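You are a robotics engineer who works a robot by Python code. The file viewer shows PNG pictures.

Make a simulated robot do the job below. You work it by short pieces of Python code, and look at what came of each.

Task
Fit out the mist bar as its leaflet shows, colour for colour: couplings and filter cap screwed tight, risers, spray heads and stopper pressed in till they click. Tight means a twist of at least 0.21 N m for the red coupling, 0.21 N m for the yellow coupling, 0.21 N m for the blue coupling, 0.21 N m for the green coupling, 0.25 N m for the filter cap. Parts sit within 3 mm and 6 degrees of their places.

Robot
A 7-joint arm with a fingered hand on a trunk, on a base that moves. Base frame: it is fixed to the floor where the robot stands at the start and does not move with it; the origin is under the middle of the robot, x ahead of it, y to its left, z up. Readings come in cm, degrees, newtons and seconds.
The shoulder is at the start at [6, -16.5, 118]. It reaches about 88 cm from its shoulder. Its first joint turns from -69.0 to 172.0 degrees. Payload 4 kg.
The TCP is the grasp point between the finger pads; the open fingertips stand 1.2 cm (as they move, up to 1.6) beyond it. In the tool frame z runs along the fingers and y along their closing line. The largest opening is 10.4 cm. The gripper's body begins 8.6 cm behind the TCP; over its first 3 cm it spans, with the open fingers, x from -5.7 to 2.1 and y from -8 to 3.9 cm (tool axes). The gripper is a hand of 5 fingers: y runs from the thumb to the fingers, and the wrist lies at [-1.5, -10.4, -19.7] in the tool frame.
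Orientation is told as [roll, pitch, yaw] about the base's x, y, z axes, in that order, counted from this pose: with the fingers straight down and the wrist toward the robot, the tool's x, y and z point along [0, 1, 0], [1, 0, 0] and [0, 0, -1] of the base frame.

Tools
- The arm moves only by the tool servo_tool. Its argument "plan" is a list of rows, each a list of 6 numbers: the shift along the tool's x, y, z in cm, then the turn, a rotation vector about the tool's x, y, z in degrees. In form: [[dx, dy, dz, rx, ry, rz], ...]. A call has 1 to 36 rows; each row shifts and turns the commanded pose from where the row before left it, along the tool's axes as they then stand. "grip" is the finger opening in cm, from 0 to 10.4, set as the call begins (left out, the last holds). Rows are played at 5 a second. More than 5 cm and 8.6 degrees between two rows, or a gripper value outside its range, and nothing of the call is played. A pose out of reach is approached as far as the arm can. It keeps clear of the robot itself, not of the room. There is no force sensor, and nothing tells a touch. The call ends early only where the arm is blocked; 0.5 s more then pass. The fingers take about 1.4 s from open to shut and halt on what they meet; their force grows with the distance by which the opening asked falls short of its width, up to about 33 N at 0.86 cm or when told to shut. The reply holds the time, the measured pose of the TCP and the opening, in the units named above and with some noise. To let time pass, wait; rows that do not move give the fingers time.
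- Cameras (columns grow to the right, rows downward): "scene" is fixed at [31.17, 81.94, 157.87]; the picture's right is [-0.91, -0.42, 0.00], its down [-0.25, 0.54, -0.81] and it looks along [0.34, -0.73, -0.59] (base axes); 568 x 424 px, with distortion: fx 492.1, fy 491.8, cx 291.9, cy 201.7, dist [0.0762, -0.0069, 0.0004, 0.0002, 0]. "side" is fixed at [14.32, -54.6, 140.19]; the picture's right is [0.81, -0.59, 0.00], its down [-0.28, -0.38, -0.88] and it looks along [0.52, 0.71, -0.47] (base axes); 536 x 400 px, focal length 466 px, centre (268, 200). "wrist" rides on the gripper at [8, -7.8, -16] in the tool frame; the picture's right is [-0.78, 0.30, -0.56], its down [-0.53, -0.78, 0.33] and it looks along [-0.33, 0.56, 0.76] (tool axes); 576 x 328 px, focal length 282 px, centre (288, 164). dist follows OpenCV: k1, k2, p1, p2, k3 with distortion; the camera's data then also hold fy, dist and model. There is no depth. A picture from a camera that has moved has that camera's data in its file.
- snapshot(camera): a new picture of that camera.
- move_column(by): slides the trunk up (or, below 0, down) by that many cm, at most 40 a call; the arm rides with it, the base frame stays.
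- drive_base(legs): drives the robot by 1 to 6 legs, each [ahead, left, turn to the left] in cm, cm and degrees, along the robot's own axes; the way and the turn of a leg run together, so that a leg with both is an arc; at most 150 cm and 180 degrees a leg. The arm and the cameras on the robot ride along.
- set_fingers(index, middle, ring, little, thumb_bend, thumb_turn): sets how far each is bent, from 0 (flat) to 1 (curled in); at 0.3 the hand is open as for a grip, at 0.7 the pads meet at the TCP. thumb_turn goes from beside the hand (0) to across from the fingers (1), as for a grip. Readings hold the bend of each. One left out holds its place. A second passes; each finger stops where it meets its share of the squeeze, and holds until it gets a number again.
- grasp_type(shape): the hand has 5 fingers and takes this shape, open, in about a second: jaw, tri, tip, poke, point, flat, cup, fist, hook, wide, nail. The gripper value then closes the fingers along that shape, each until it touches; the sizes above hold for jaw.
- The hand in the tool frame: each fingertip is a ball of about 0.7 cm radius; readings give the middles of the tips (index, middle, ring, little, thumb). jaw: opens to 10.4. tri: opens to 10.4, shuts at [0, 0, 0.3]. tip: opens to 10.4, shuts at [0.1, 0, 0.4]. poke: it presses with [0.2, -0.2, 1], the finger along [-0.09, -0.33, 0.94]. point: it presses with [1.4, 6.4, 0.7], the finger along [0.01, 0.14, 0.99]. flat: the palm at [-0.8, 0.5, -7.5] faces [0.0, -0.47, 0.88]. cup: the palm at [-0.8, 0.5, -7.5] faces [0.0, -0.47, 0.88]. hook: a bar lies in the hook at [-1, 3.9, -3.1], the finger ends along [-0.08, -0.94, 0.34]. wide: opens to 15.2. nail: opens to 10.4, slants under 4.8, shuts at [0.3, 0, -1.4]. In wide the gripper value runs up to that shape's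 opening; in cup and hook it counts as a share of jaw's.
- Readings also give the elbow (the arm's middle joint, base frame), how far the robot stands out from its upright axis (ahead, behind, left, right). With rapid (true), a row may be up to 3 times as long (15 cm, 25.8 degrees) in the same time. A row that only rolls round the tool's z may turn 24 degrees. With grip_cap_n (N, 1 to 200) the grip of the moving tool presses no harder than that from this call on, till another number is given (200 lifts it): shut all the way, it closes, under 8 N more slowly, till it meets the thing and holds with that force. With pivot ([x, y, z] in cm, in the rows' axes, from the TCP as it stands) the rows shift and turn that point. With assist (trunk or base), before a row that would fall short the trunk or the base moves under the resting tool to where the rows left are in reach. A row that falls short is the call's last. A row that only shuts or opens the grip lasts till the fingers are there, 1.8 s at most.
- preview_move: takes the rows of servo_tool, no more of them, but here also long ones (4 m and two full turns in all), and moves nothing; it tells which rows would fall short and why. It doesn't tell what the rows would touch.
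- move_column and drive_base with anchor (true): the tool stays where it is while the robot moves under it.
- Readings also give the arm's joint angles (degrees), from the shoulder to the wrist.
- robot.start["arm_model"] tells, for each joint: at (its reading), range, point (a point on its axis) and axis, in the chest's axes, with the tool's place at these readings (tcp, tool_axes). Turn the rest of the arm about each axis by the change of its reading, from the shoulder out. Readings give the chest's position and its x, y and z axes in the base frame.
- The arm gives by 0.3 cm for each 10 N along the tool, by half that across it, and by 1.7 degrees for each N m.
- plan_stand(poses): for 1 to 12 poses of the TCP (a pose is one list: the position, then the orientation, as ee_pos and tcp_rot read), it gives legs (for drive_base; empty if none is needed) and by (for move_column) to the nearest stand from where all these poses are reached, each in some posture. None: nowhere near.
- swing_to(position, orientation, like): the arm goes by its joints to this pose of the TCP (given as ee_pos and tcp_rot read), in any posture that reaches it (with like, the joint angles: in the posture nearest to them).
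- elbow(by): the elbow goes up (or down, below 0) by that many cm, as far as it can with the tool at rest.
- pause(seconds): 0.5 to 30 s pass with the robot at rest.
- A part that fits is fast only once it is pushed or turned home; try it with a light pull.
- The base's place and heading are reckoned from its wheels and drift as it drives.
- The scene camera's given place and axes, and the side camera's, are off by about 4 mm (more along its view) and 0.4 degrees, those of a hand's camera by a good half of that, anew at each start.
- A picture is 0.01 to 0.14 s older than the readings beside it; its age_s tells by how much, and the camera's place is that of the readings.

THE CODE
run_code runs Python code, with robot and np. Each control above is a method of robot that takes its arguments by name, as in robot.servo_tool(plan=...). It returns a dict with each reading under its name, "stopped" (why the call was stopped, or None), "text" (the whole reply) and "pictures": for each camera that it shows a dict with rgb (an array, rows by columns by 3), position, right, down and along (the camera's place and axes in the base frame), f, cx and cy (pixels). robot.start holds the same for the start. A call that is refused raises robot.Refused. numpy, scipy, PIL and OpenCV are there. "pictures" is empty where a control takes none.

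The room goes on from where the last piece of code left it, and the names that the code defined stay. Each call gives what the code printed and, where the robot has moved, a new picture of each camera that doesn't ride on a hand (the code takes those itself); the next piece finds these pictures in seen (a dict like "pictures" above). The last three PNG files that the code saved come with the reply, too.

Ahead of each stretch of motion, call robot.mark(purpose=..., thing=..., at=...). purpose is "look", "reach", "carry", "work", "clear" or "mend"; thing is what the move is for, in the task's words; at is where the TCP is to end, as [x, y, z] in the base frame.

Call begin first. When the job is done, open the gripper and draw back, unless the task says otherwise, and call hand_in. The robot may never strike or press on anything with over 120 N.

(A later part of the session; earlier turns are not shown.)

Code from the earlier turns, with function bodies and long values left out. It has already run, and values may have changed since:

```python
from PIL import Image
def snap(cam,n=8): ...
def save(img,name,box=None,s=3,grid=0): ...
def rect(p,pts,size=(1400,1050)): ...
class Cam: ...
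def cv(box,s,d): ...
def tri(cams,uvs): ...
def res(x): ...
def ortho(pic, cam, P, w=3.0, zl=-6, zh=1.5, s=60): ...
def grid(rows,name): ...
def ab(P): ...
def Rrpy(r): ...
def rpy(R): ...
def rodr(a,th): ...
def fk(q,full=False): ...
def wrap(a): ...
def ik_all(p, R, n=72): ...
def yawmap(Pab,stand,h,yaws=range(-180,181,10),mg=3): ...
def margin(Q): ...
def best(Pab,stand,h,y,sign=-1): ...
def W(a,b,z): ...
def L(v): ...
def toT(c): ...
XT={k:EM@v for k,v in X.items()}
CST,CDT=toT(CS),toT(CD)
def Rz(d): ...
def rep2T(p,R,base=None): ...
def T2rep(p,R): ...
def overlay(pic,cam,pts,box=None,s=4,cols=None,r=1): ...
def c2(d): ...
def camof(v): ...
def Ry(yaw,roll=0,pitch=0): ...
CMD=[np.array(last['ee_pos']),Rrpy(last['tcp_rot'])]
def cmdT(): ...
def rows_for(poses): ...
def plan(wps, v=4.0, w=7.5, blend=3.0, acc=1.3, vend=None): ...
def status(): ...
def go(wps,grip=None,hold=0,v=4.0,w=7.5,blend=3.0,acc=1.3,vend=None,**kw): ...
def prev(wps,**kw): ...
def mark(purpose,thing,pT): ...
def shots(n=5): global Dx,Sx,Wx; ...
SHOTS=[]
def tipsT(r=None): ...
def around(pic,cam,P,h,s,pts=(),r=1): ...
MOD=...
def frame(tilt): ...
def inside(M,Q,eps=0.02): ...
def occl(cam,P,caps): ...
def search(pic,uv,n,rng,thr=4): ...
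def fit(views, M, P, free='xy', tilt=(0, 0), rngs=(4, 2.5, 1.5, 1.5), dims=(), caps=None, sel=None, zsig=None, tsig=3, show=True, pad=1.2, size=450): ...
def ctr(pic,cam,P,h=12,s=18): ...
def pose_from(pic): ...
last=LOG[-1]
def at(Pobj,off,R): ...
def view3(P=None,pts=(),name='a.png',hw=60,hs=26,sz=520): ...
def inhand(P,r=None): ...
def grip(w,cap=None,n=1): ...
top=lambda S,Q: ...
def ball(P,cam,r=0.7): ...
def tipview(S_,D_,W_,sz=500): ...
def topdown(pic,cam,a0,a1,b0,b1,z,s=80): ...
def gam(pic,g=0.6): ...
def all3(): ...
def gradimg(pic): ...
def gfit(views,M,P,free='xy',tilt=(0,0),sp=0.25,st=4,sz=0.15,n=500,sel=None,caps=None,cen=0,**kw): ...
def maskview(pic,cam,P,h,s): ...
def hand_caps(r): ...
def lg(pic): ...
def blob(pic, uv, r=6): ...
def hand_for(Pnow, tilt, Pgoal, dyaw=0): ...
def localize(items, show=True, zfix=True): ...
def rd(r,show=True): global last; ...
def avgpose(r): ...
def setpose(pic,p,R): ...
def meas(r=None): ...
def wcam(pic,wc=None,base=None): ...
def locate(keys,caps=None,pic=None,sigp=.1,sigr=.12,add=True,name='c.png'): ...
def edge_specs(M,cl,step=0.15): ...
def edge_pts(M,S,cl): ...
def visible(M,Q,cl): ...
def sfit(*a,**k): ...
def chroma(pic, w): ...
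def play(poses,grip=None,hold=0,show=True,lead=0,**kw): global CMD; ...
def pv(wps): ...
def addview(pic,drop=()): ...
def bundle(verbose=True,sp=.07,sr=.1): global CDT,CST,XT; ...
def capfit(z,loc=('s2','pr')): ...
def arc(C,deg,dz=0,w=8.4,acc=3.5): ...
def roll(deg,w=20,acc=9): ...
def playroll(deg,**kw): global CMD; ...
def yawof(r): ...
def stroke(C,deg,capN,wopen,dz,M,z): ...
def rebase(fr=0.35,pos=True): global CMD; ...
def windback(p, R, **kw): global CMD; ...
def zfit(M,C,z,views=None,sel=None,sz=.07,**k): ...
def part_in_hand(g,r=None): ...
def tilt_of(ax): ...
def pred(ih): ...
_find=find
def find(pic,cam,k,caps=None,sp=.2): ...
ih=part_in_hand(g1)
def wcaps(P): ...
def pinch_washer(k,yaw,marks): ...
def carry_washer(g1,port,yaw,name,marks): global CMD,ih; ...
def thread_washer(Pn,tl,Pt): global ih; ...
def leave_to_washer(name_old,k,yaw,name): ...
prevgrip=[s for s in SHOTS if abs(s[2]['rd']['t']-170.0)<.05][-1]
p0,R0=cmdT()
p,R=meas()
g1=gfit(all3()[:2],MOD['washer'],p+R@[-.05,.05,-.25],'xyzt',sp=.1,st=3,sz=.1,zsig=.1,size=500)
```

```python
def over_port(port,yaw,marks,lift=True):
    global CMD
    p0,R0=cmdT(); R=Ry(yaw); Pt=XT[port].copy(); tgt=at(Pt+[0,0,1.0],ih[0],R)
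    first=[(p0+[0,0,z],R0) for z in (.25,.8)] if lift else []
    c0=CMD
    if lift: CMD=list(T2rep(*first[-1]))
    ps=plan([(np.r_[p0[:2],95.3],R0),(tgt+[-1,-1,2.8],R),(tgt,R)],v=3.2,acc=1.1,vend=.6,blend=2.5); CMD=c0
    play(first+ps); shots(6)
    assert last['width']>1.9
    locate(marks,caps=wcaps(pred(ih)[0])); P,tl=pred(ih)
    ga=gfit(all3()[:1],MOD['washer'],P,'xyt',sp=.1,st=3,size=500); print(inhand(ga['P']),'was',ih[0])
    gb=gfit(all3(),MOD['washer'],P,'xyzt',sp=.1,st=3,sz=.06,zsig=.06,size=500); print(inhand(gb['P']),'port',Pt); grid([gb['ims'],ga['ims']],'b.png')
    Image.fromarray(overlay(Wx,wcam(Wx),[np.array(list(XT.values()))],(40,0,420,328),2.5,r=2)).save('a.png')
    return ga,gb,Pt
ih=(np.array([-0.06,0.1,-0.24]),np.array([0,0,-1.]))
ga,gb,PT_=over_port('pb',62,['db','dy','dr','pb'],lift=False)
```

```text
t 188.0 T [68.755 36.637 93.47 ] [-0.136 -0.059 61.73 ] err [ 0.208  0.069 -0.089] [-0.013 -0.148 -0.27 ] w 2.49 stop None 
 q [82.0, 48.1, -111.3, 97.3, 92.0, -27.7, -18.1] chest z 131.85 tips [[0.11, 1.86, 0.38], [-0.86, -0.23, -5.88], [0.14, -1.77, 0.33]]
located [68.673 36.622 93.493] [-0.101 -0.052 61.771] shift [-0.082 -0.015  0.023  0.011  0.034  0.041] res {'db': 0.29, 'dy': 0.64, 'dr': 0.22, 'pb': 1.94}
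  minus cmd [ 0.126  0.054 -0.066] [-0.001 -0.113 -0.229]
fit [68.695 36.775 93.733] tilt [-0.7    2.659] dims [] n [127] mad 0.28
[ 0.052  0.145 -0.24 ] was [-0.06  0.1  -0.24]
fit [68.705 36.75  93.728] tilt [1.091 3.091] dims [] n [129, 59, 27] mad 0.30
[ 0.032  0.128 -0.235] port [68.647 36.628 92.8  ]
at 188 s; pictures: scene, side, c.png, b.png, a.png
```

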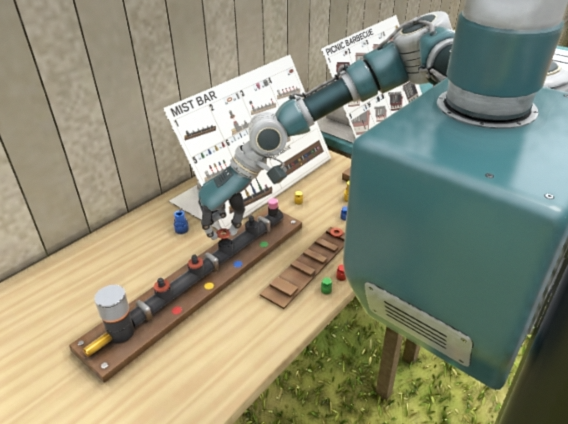

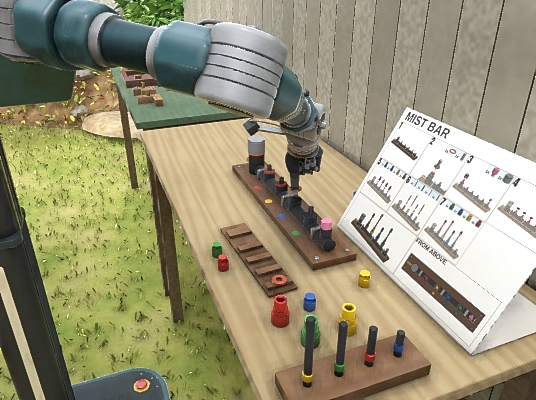

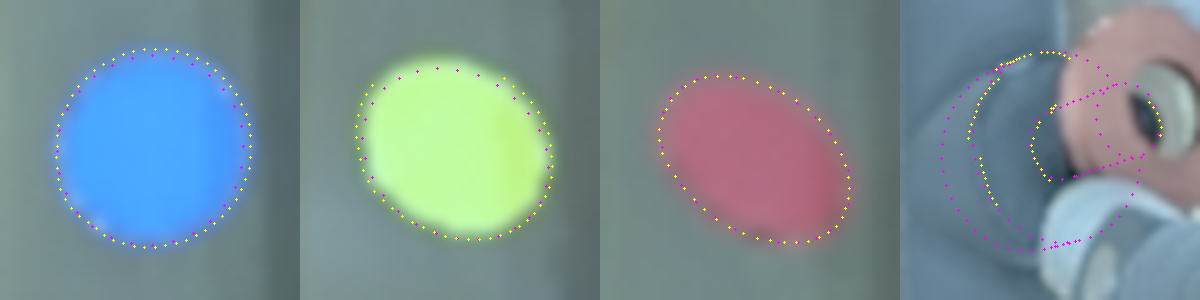

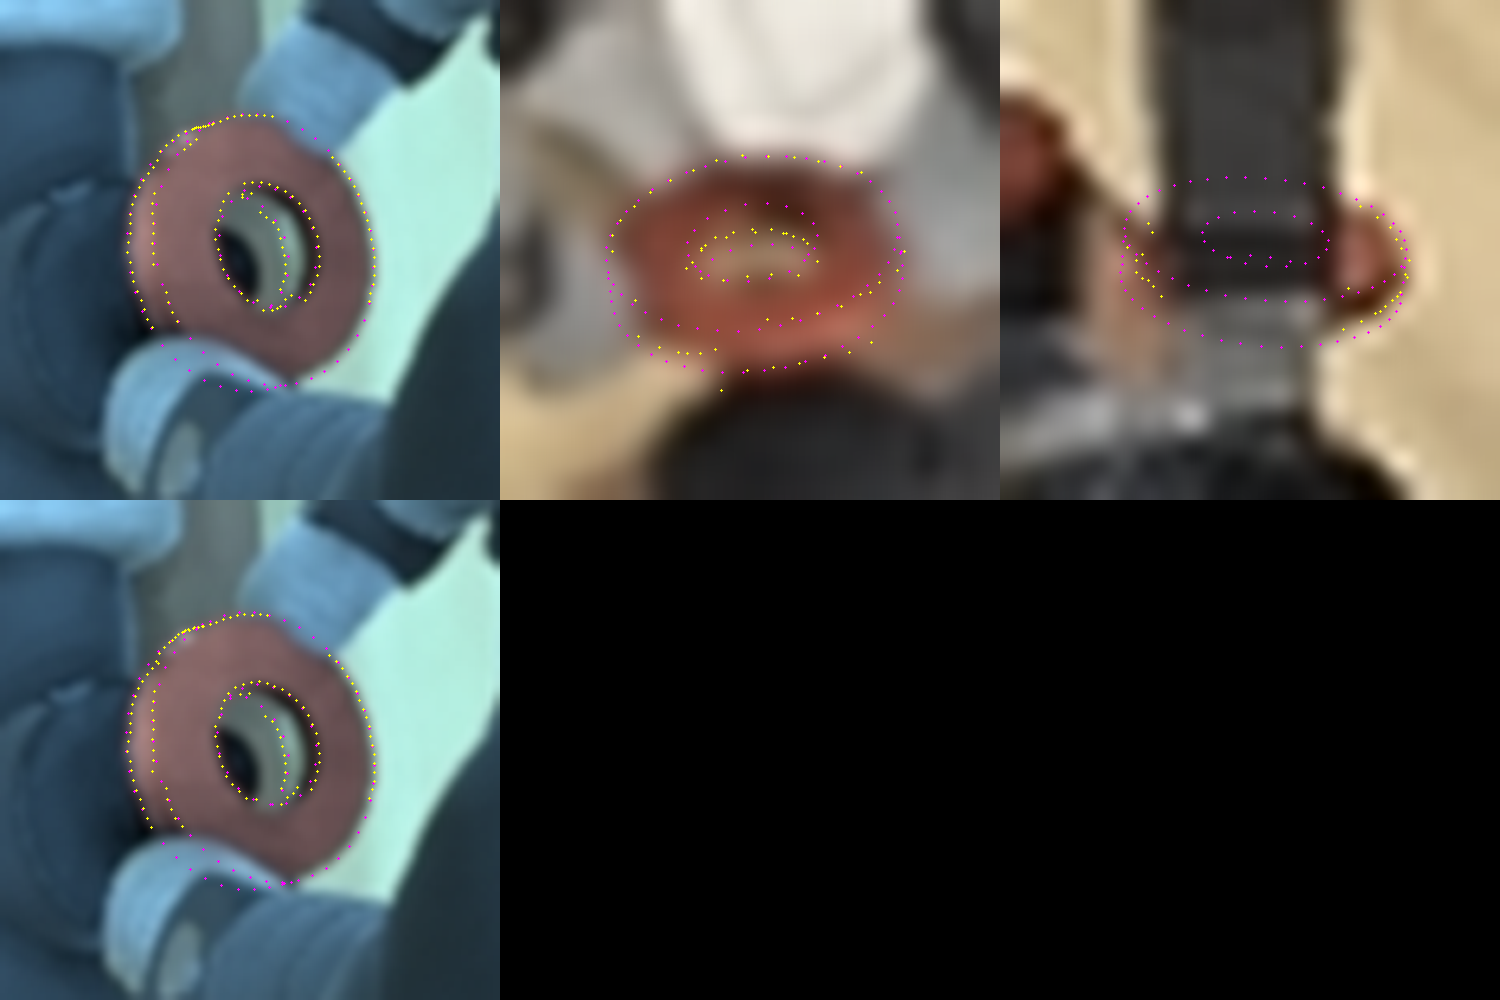

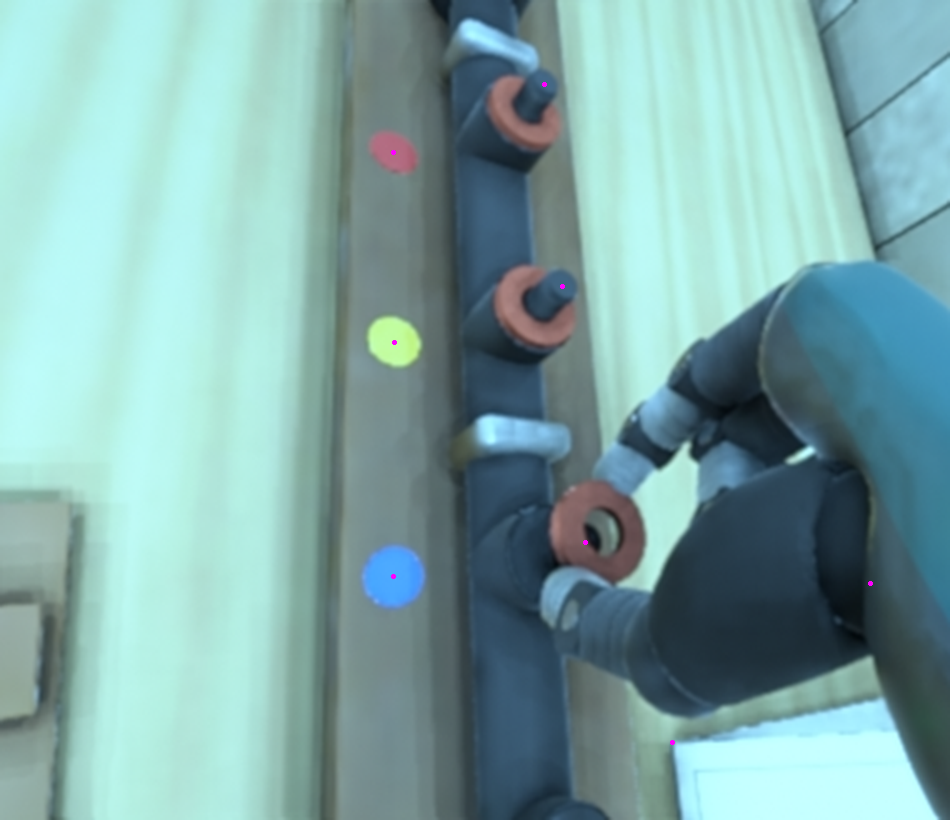

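```python
g=thread_washer(gb['P'],gb['tilt']*.5,PT_)
```

```text
t 189.9 T [68.668 36.515 91.408] [-1.719 -0.269 61.751] err [0.046 0.016 0.013] [-0.029  0.016 -0.025] w 2.49 stop None 
 q [80.0, 47.5, -112.2, 96.7, 87.4, -24.8, -15.9] chest z 131.85 tips [[0.11, 1.86, 0.38], [-0.86, -0.23, -5.88], [0.14, -1.77, 0.33]]
fit [68.541 36.621 91.651] tilt [ 3.749 -7.579] dims [] n [87, 46] mad 0.31
in hand [ 0.155  0.035 -0.248] was [ 0.032  0.128 -0.235]
at 190 s; pictures: scene, side, a.png
```

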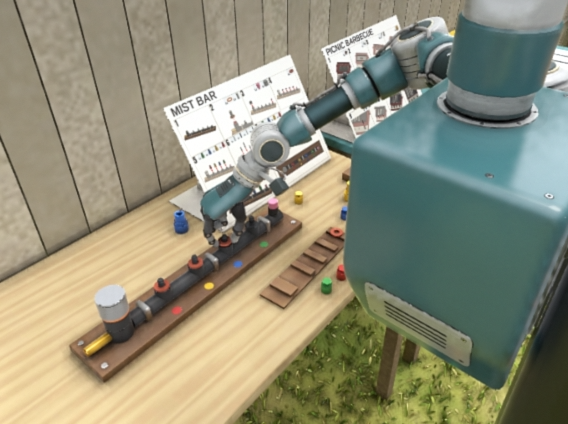

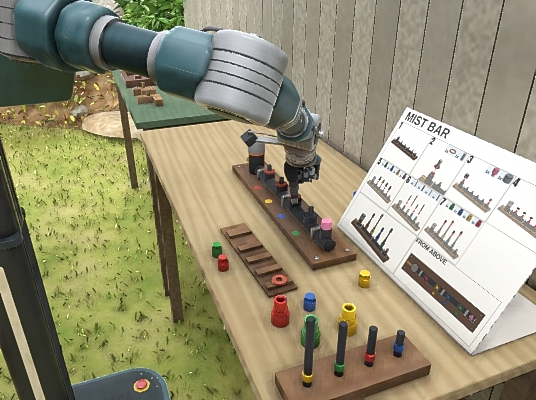

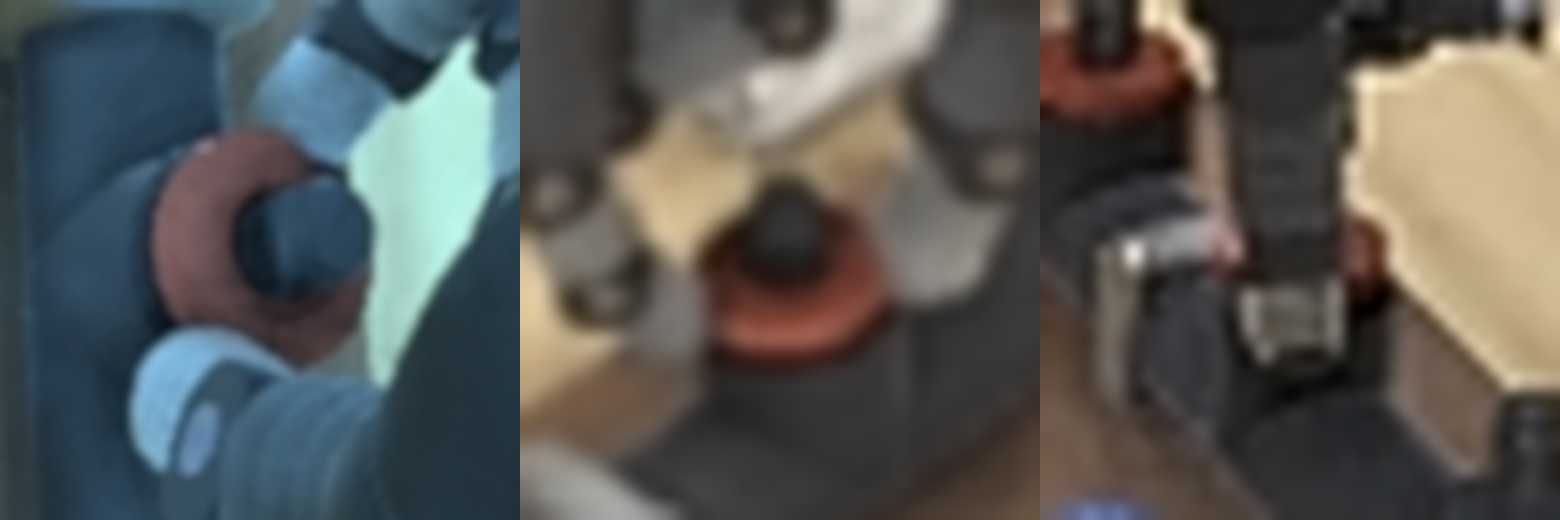

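```python
leave_to_washer('third washer','w4',80,'fourth washer')
Image.fromarray(overlay(Wx,wcam(Wx),[np.array(list(XT.values())),tipsT()],(20,0,460,328),2.5,r=2)).save('b.png')
g1=pinch_washer('w4',80,['w4','hg','hr','db'])
```

```text
t 191.0 T [68.647 36.478 91.38 ] [-1.717 -0.248 61.744] err [ 0.025 -0.02  -0.015] [-0.047  0.029 -0.032] w 3.1 stop None 
 q [80.0, 47.6, -112.3, 96.7, 87.4, -24.9, -15.9] chest z 131.85 tips [[-0.02, 2.26, 0.45], [-0.92, -0.33, -5.47], [0.07, -2.29, 0.26]]
t 193.8 T [55.579 15.045 88.711] [-0.006 -0.221 79.868] err [ 0.006  0.043 -0.049] [ 0.217 -0.044 -0.132] w 3.18 stop None 
 q [67.4, 76.8, -105.3, 95.1, 128.4, -42.8, -91.4] chest z 132.15 tips [[-0.02, 2.26, 0.45], [-0.9, -0.37, -4.8], [0.03, -2.25, 0.26]]
located [55.536 15.024 88.716] [-0.206 -0.328 80.003] shift [-0.043 -0.021  0.004  0.07  -0.216  0.134] res {'w4': 0.12, 'hg': 0.19, 'hr': 1.18, 'db': 0.53}
  minus cmd [-0.037  0.022 -0.045] [ 0.287 -0.26   0.002]
fit [55.599 14.989 87.01 ] tilt [0. 0.] dims [] n [104] mad 0.06
t 195.0 T [55.467 14.913 86.87 ] [ 0.344  0.238 79.993] err [-0.094 -0.032  0.13 ] [-0.175  0.38  -0.007] w 3.18 stop None 
 q [64.9, 74.8, -105.1, 92.3, 129.7, -41.7, -93.6] chest z 132.15 tips [[-0.02, 2.26, 0.45], [-0.9, -0.37, -4.8], [0.03, -2.25, 0.26]]
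before closing [-0.053  0.163 -0.141]
t 195.9 T [55.459 14.897 86.881] [ 0.285  0.188 79.832] err [-0.102 -0.048  0.141] [-0.135  0.314 -0.169] w 2.4 stop None 
 q [64.9, 74.8, -105.1, 92.3, 129.7, -41.7, -93.6] chest z 132.14 tips [[-0.04, 1.85, 0.48], [-0.93, -0.32, -4.98], [-0.01, -1.9, 0.27]]
fit [55.552 14.966 87.01 ] tilt [-0.19  -0.121] dims [] n [94] mad 0.08
[-0.079  0.084 -0.13 ]
at 196 s; pictures: scene, side, b.png, c.png, a.png
```

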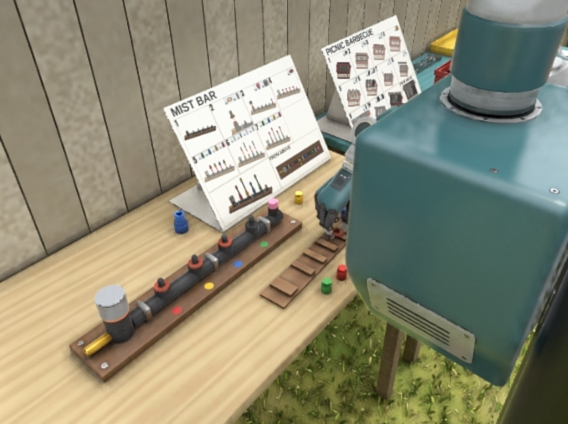

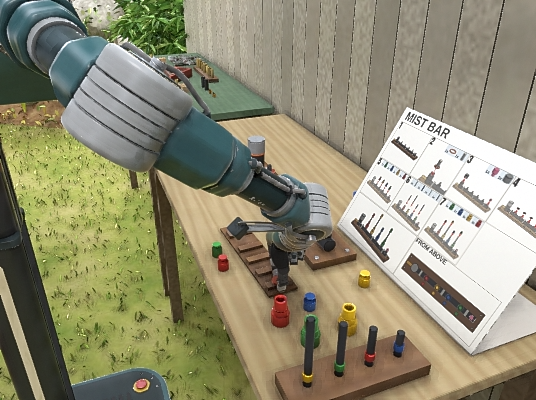

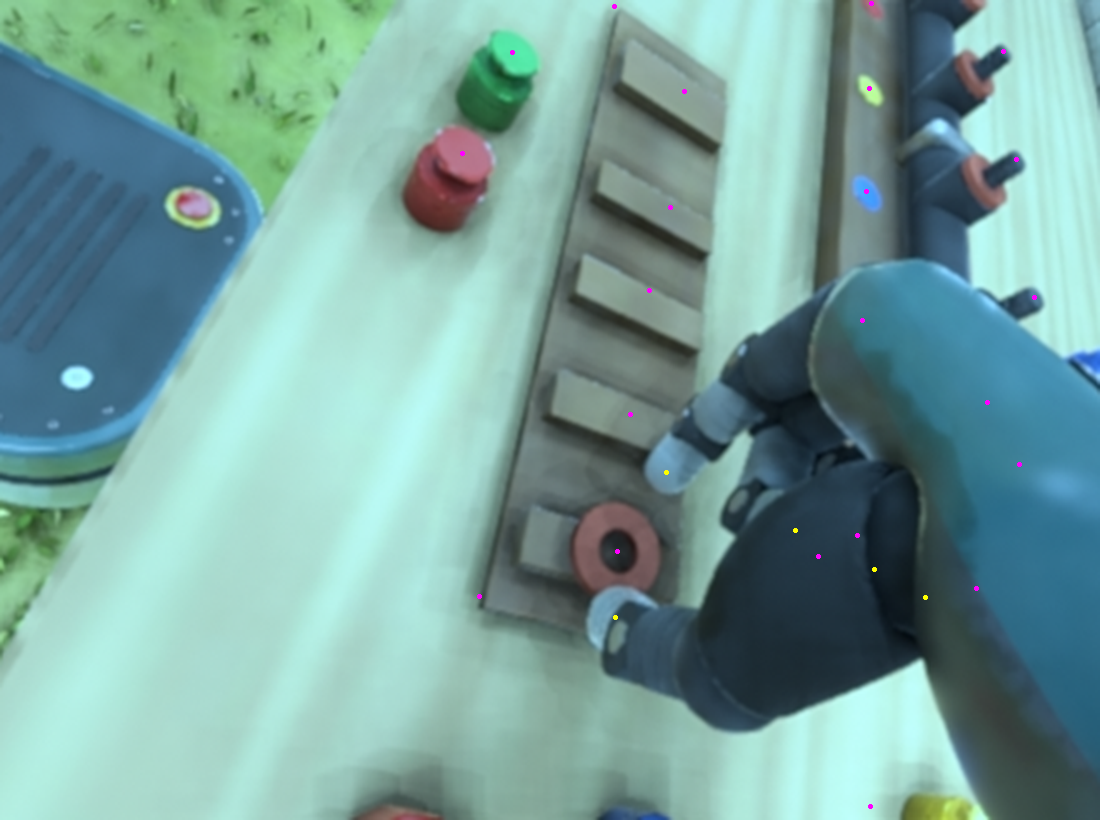

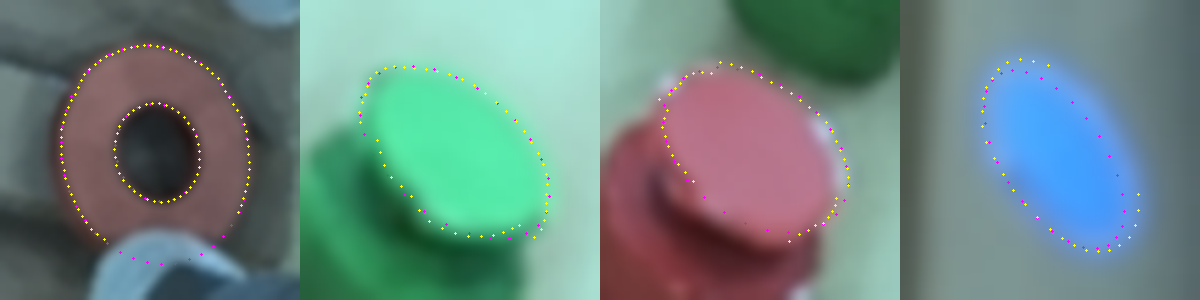

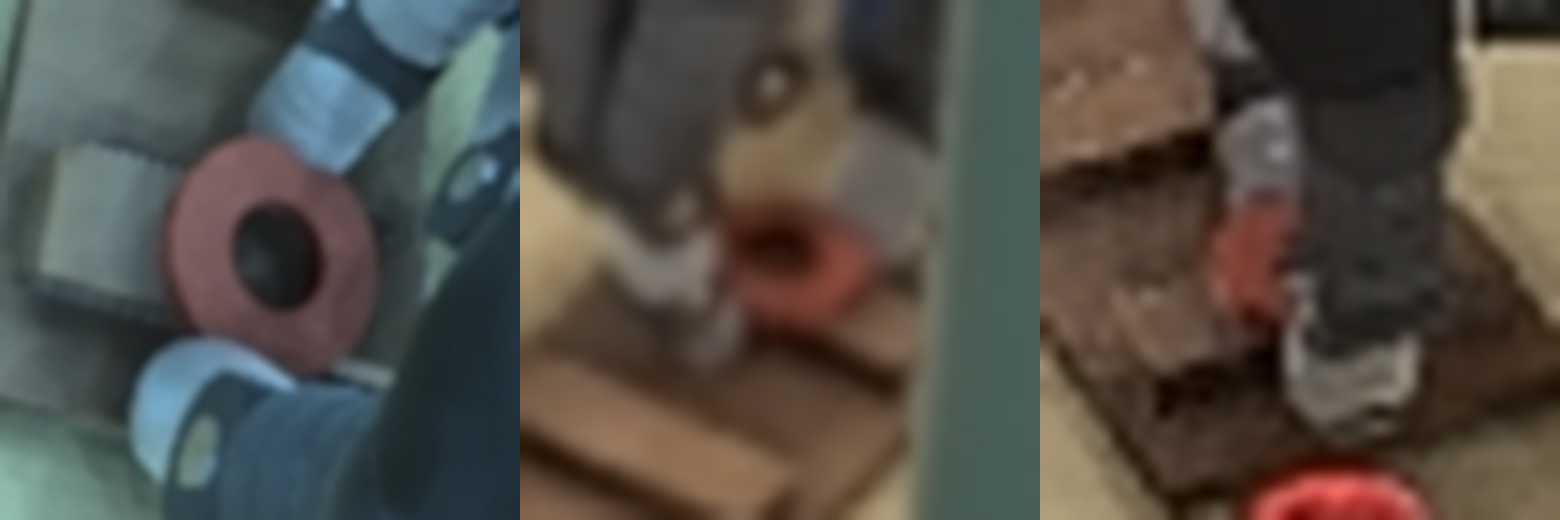

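```python
ih=(np.array([-0.04,0.05,-0.2]),np.array([0,0,-1.]))
mark('carry','fourth washer',XT['pg']+[0,0,-1.4])
ga,gb,PT_=over_port('pg',62,['dg','db','dy','pg'])
```

```text
t 199.3 T [68.604 28.668 93.502] [ 0.053  0.121 61.875] err [ 0.     0.064 -0.098] [-0.082  0.103 -0.125] w 2.37 stop None 
 q [79.5, 57.2, -107.6, 94.5, 106.3, -32.0, -39.4] chest z 131.83 tips [[0.03, 1.91, 0.43], [-0.84, -0.17, -5.82], [-0.01, -1.9, 0.27]]
located [68.612 28.616 93.646] [ 0.062  0.154 61.852] shift [ 0.009 -0.053  0.144 -0.025  0.024 -0.024] res {'dg': 0.68, 'db': 0.3, 'dy': 0.37, 'pg': 0.98}
  minus cmd [0.009 0.011 0.046] [-0.107  0.127 -0.149]
fit [68.695 28.601 93.846] tilt [-2.613  1.557] dims [] n [132] mad 0.23
[-0.08   0.026 -0.2  ] was [-0.04  0.05 -0.2 ]
fit [68.699 28.607 93.831] tilt [-1.396  2.169] dims [] n [132, 53, 29] mad 0.25
[-0.081  0.033 -0.185] port [68.662 28.63  92.8  ]
at 199 s; pictures: scene, side, c.png, b.png, a.png
```

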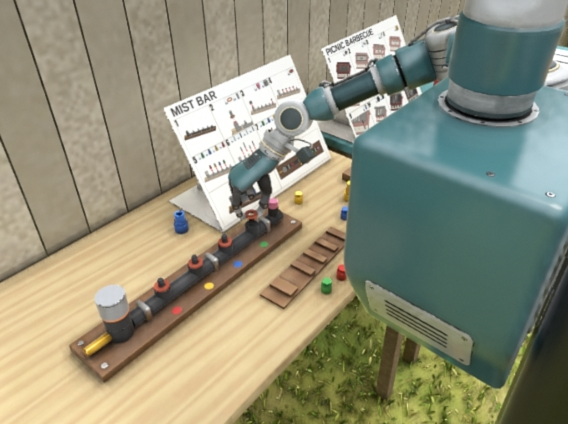

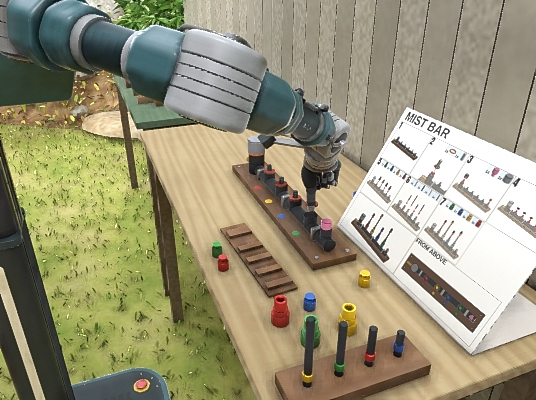

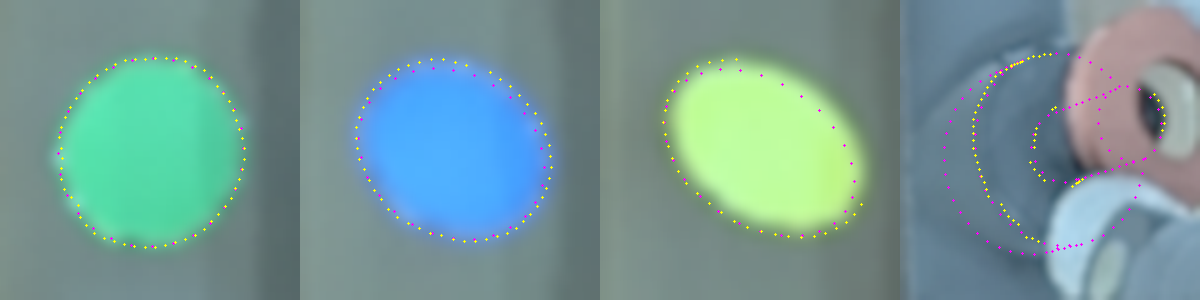

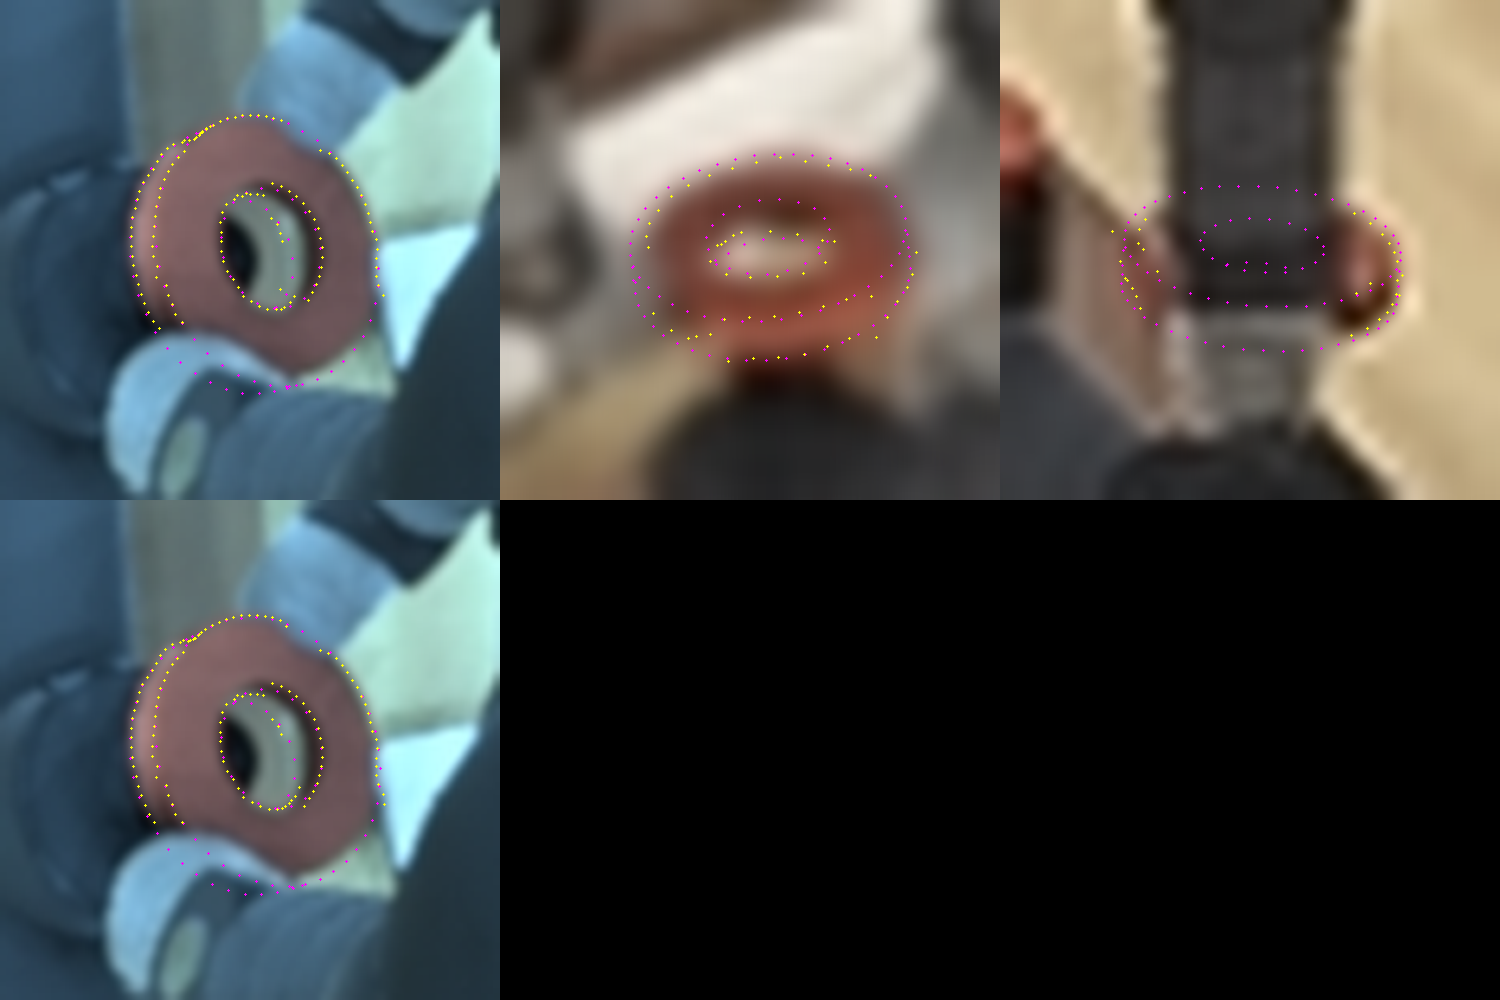

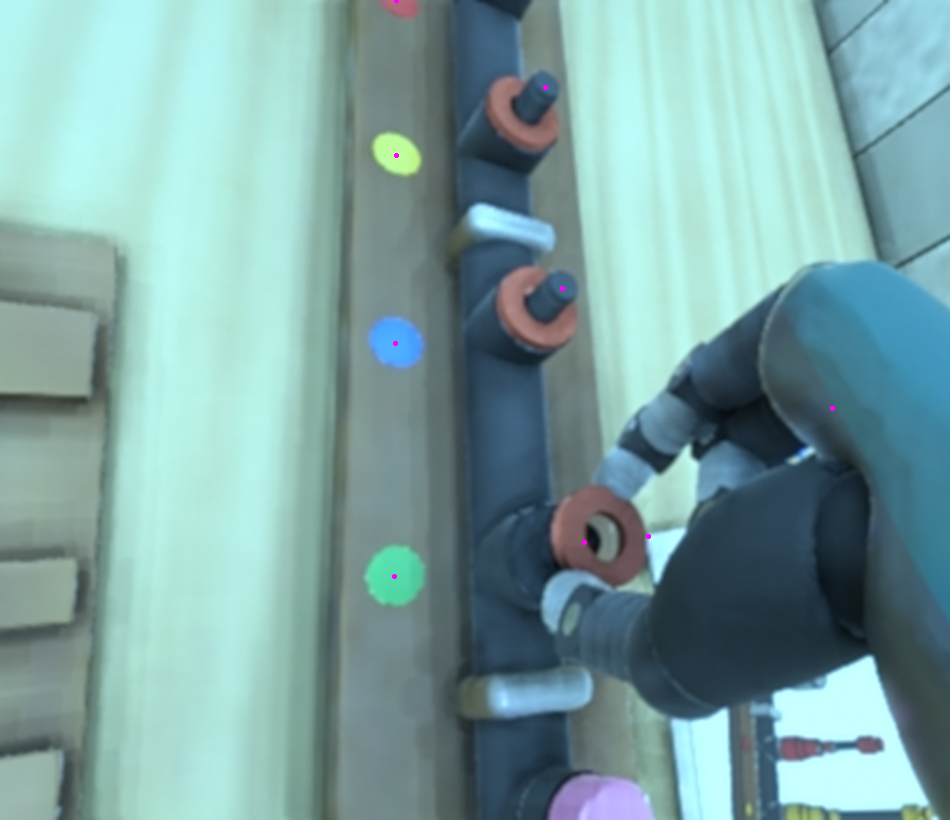

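```python
def find(pic,cam,k,caps=None,sp=.2):
    if k[0]=='d':
        q=chroma(pic,dict(r=[1,-.5,-.5],y=[.5,.5,-1],b=[-.5,-.5,1],g=[-.5,1,-.5])[k[1]])
        g=gfit([(q,cam)],[(0.95,0,0,-.02)],XT[k],'xy',sp=sp,n=200,show=False,size=300,caps=caps,pad=.6,dims=[(0,0)],rngs=(4,3,2,2)); return cam.proj(g['P']),g
    return _find(pic,cam,k,caps,sp)
g=thread_washer(gb['P'],gb['tilt']*.5,PT_)
```

```text
t 201.4 T [68.554 28.617 91.273] [-0.212 -0.938 61.879] err [-0.024 -0.024 -0.17 ] [0.136 0.328 0.029] w 2.32 stop None 
 q [75.9, 56.6, -106.5, 92.7, 107.3, -29.4, -42.6] chest z 131.83 tips [[0.03, 1.91, 0.43], [-0.84, -0.17, -5.82], [-0.01, -1.9, 0.27]]
fit [68.433 28.573 91.591] tilt [-0.593 -9.048] dims [] n [89, 44] mad 0.22
in hand [ 0.085 -0.091 -0.32 ] was [-0.081  0.033 -0.185]
at 201 s; pictures: scene, side, a.png
```

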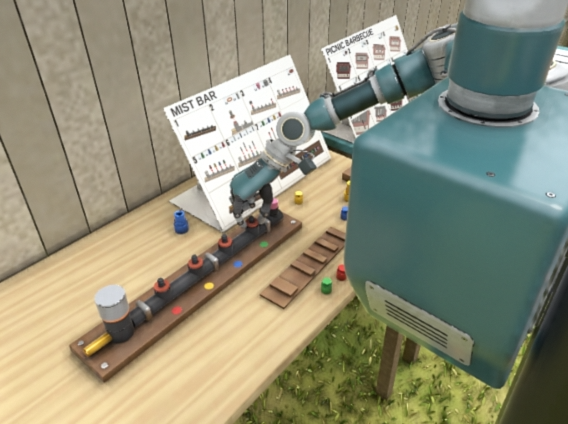

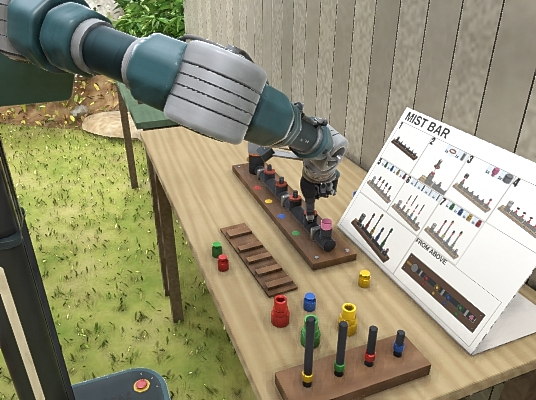

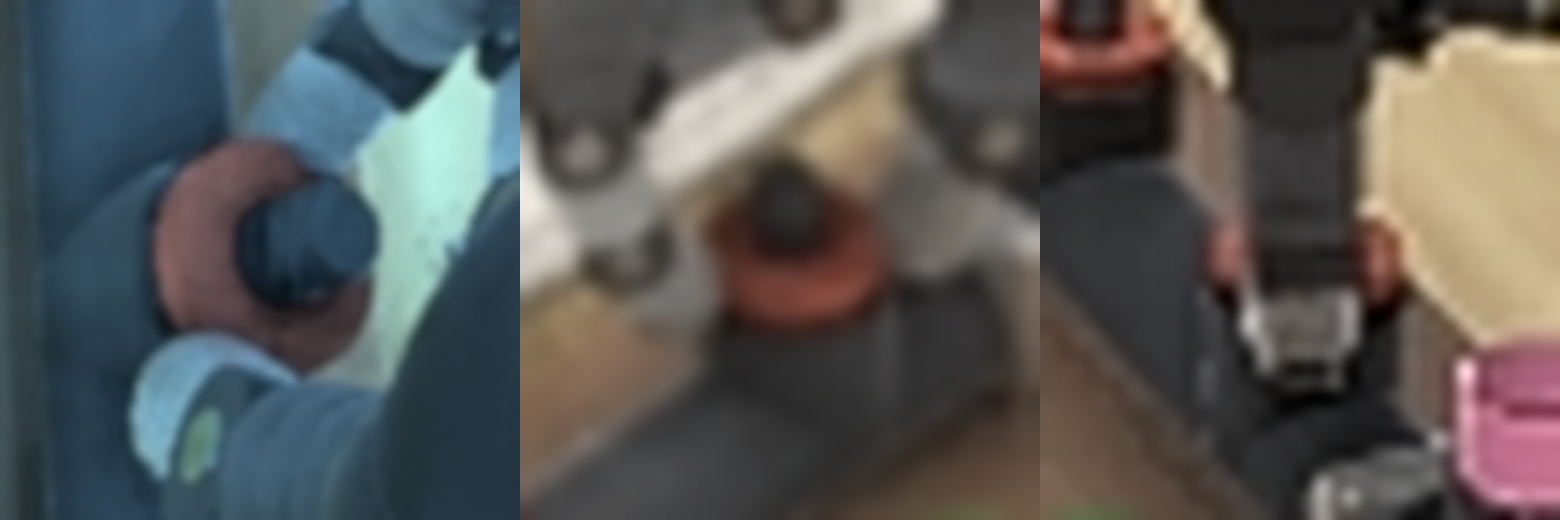

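```python
MOD['coup']=[(1.1,.62,0,-1.85),(1.3,0,-1.85,-2.75),(1.55,0,-2.75,-4.75)]
p0,R0=cmdT(); mark('clear','fourth washer',p0+[0,0,4]); grip(3.1)
R=Ry(65); tgt=at(XT['cr'],[-0.1,0,-2.95],R); mark('reach','red coupling',tgt)
wp=[(p0+[0,0,5],R0),(tgt+[2,3,10],R),(tgt+[0,0,5.5],R)]
go(wp,vend=1.2)
rd(robot.grasp_type(shape='tri')); shots(6)
Image.fromarray(overlay(Wx,wcam(Wx),[np.array(list(XT.values())),tipsT()],(20,0,460,328),3,r=2)).save('a.png')
for k in 'rybg':
    g=gfit([(Sx,CST)],MOD['washer'],XT['p'+k]+[0,0,-1.4],'z',sz=.1,size=400,caps=[(XT['p'+k],XT['p'+k]-[0,0,1.1],.6)]); globals()['im'+k]=g['ims'][0]
grid([[imr,imy,imb,img]],'b.png')
```

```text
t 202.9 T [68.551 28.604 91.318] [-0.2   -0.864 61.881] err [-0.028 -0.037 -0.125] [0.076 0.373 0.031] w 2.97 stop None 
 q [75.9, 56.6, -106.6, 92.7, 107.3, -29.4, -42.6] chest z 131.83 tips [[-0.02, 2.22, 0.47], [-0.82, -0.13, -5.09], [-0.07, -2.28, 0.35]]
t 205.9 T [52.033  6.349 92.539] [ 0.161  0.206 64.938] err [-0.054 -0.029 -0.006] [-0.119  0.233 -0.062] w 3.01 stop None 
 q [68.9, 91.3, -104.3, 96.8, 132.6, -44.1, -90.0] chest z 132.02 tips [[0.05, 2.24, 0.44], [-0.87, -0.4, -4.84], [-0.07, -2.28, 0.35]]
t 206.8 T [52.041  6.337 92.559] [ 0.155  0.214 64.935] err [-0.046 -0.041  0.013] [-0.129  0.231 -0.066] w 10.03 stop None 
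 q [68.9, 91.3, -104.3, 96.9, 132.6, -44.1, -89.9] chest z 132.02 tips [[0.85, 5.75, 0.33], [-0.9, 5.25, 0.43], [-0.03, -5.88, 0.26]]
fit [68.623 52.63  91.484] tilt [0. 0.] dims [] n [60] mad 0.31
fit [68.634 44.629 91.473] tilt [0. 0.] dims [] n [54] mad 0.42
fit [68.647 36.628 91.387] tilt [0. 0.] dims [] n [57] mad 0.39
fit [68.662 28.63  91.428] tilt [0. 0.] dims [] n [56] mad 0.42
at 207 s; pictures: scene, side, a.png, b.png
```

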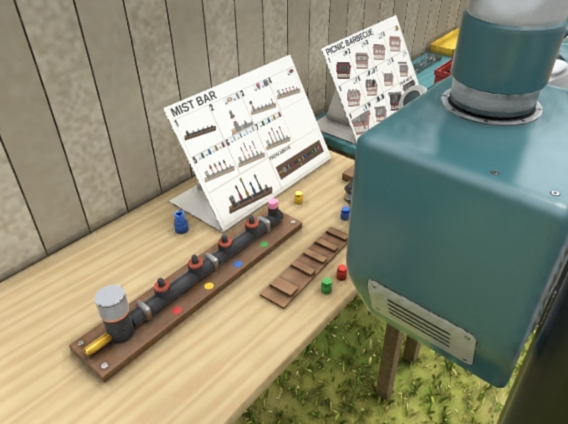

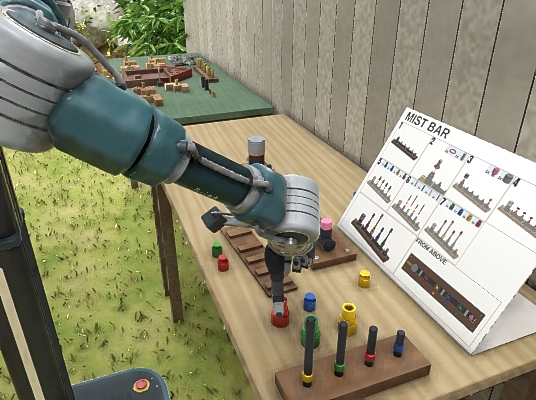

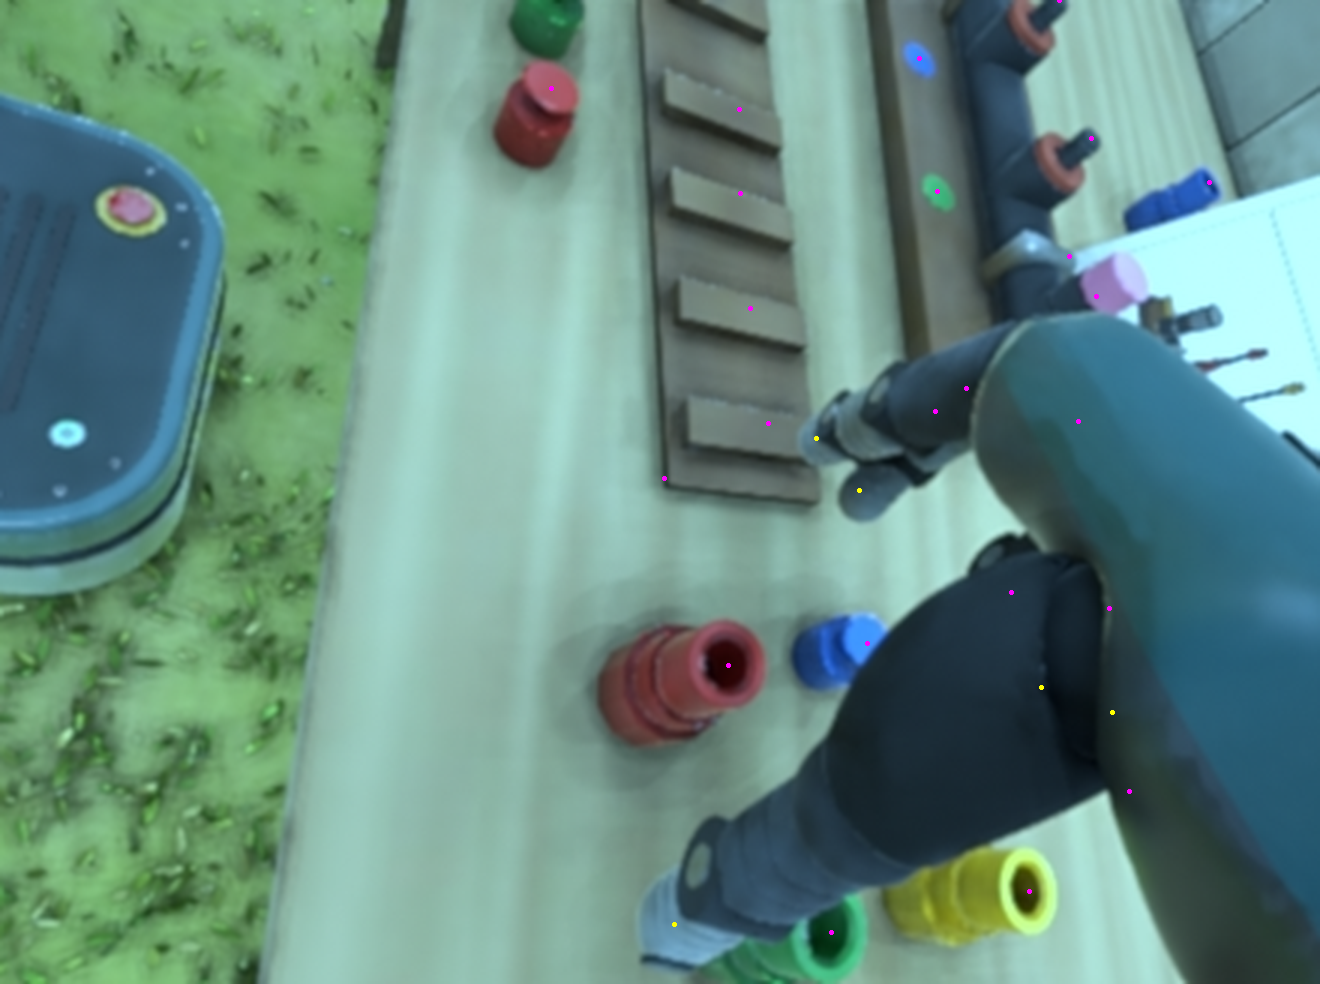

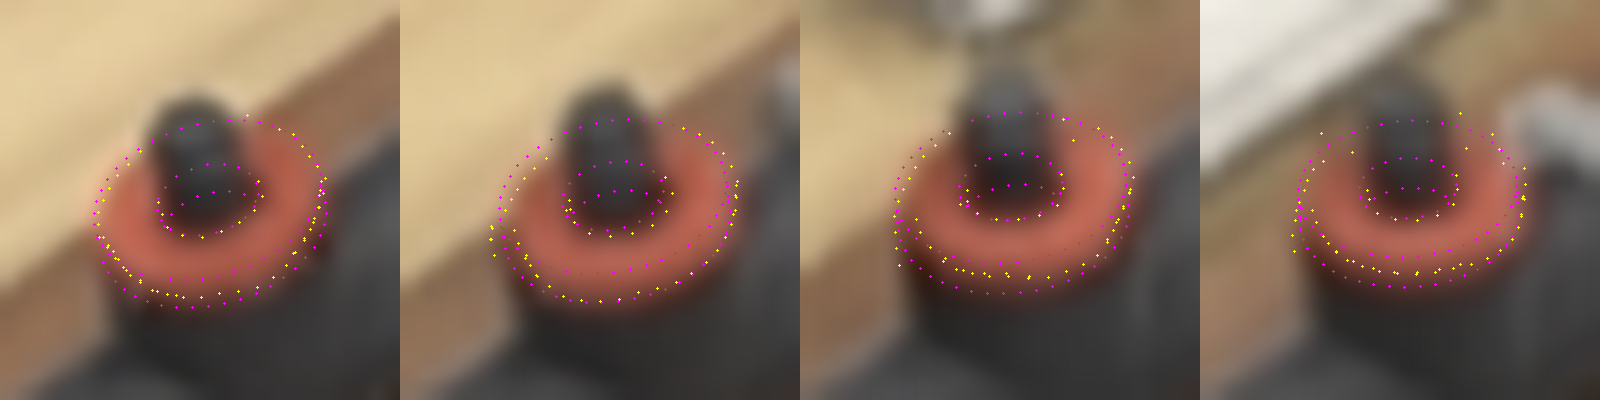

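```python
print({k:np.round(v,2).tolist() for k,v in XT.items()})
print(MOD)
status()
```

```text
{'B2': [63.41, 69.21, 86.78], 'B3': [63.67, 17.44, 86.7], 'K1': [46.49, -5.35, 87.05], 'L0': [76.45, 30.24, 85.51], 'L1': [76.58, -11.94, 85.75], 'T1': [50.95, 38.71, 85.56], 'T2': [52.52, 13.0, 85.55], 'cap': [68.54, 2.91, 88.88], 'cb': [84.61, 35.41, 90.0], 'cg': [54.78, 0.13, 90.0], 'cr': [52.18, 6.34, 90.0], 'cy': [61.71, 0.39, 89.99], 'db': [65.19, 36.63, 87.07], 'dg': [65.19, 28.63, 87.08], 'dr': [65.18, 52.63, 87.08], 'dy': [65.2, 44.63, 87.08], 'fil': [53.7, 43.35, 91.04], 'hb': [58.31, 7.63, 87.89], 'hg': [47.72, 29.42, 87.89], 'hr': [47.54, 24.45, 87.89], 'hs': [68.61, 62.11, 94.47], 'hy': [70.79, 9.78, 87.89], 'pb': [68.65, 36.63, 92.8], 'pg': [68.66, 28.63, 92.8], 'pink': [65.01, 9.87, 88.04], 'pr': [68.62, 52.63, 92.8], 'py': [68.63, 44.63, 92.8], 'rb': [64.82, -8.85, 91.72], 'rg': [54.87, -8.81, 96.67], 'ring': [54.48, 34.68, 86.92], 'rr': [59.87, -8.78, 94.16], 'ry': [49.87, -8.75, 99.13], 's2': [65.16, 67.7, 87.1], 's3': [65.2, 18.64, 87.11], 's4': [72.22, 18.68, 87.1], 'sp': [68.67, 21.59, 91.53], 'w1': [54.95, 28.19, 87.01], 'w2': [54.84, 24.14, 87.01], 'w3': [55.09, 19.3, 87.01], 'w4': [55.6, 15.0, 87.01], 's1': [71.87, 67.78, 87.56], 'F': [68.55, 62.15, 96.2]}
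{'ring': [(2.32, 1.74, 0, -0.45)], 'washer': [(1.41, 0.63, 0, -0.5)], 'dot': [(0.8, 0, 0, -0.01)], 'fil': [[1.21, 0, 0, -0.58], [1.15, 0, -0.58, np.float64(-4.879063557535339)], [1.2, 0, np.float64(-4.879063557535339), np.float64(-5.858539598415293)]], 'head': [(0.9, 0, 0, -0.3), (0.6, 0, -0.3, -0.9), (1.05, 0, -0.9, -2.6)], 'hs': [(1.67, 1.22, 0, -1.8), (2.15, 0, -1.8, -7.4)], 'port': [(0.51, 0, 0, -1.93), (1.41, 0, -1.93, -3.0)], 'sp': [(1.1, 0.62, 0, -1.8)], 'coup': [(1.1, 0.62, 0, -1.85), (1.3, 0, -1.85, -2.75), (1.55, 0, -2.75, -4.75)], 'cap': [[np.float64(2.355945109603972), 0, 0, np.float64(-3.5570525333176803)]], 'pink': [(1.07, 0, 0, -1.52), (0.59, 0, -1.52, -2.72)]}
t 206.8 T [52.041  6.337 92.559] [ 0.155  0.214 64.935] err [-0.046 -0.041  0.013] [-0.129  0.231 -0.066] w 10.03 stop None 
 q [68.9, 91.3, -104.3, 96.9, 132.6, -44.1, -89.9] chest z 132.02 tips [[0.85, 5.75, 0.33], [-0.9, 5.25, 0.43], [-0.03, -5.88, 0.26]]
at 207 s; pictures: none, as the robot has not moved
```

```python
grid([[Wx['rgb']],[Sx['rgb'],Dx['rgb']]],'a.png') if False else None
from PIL import Image
Image.fromarray(np.uint8(Wx['rgb'])).resize((1152,656),Image.LANCZOS).save('w.png')
Image.fromarray(np.uint8(Sx['rgb'])).resize((1136,848),Image.LANCZOS).save('s.png')
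Image.fromarray(np.uint8(Dx['rgb'])).resize((1072,800),Image.LANCZOS).save('d.png')
```

```text
at 207 s; pictures: w.png, s.png, d.png
```

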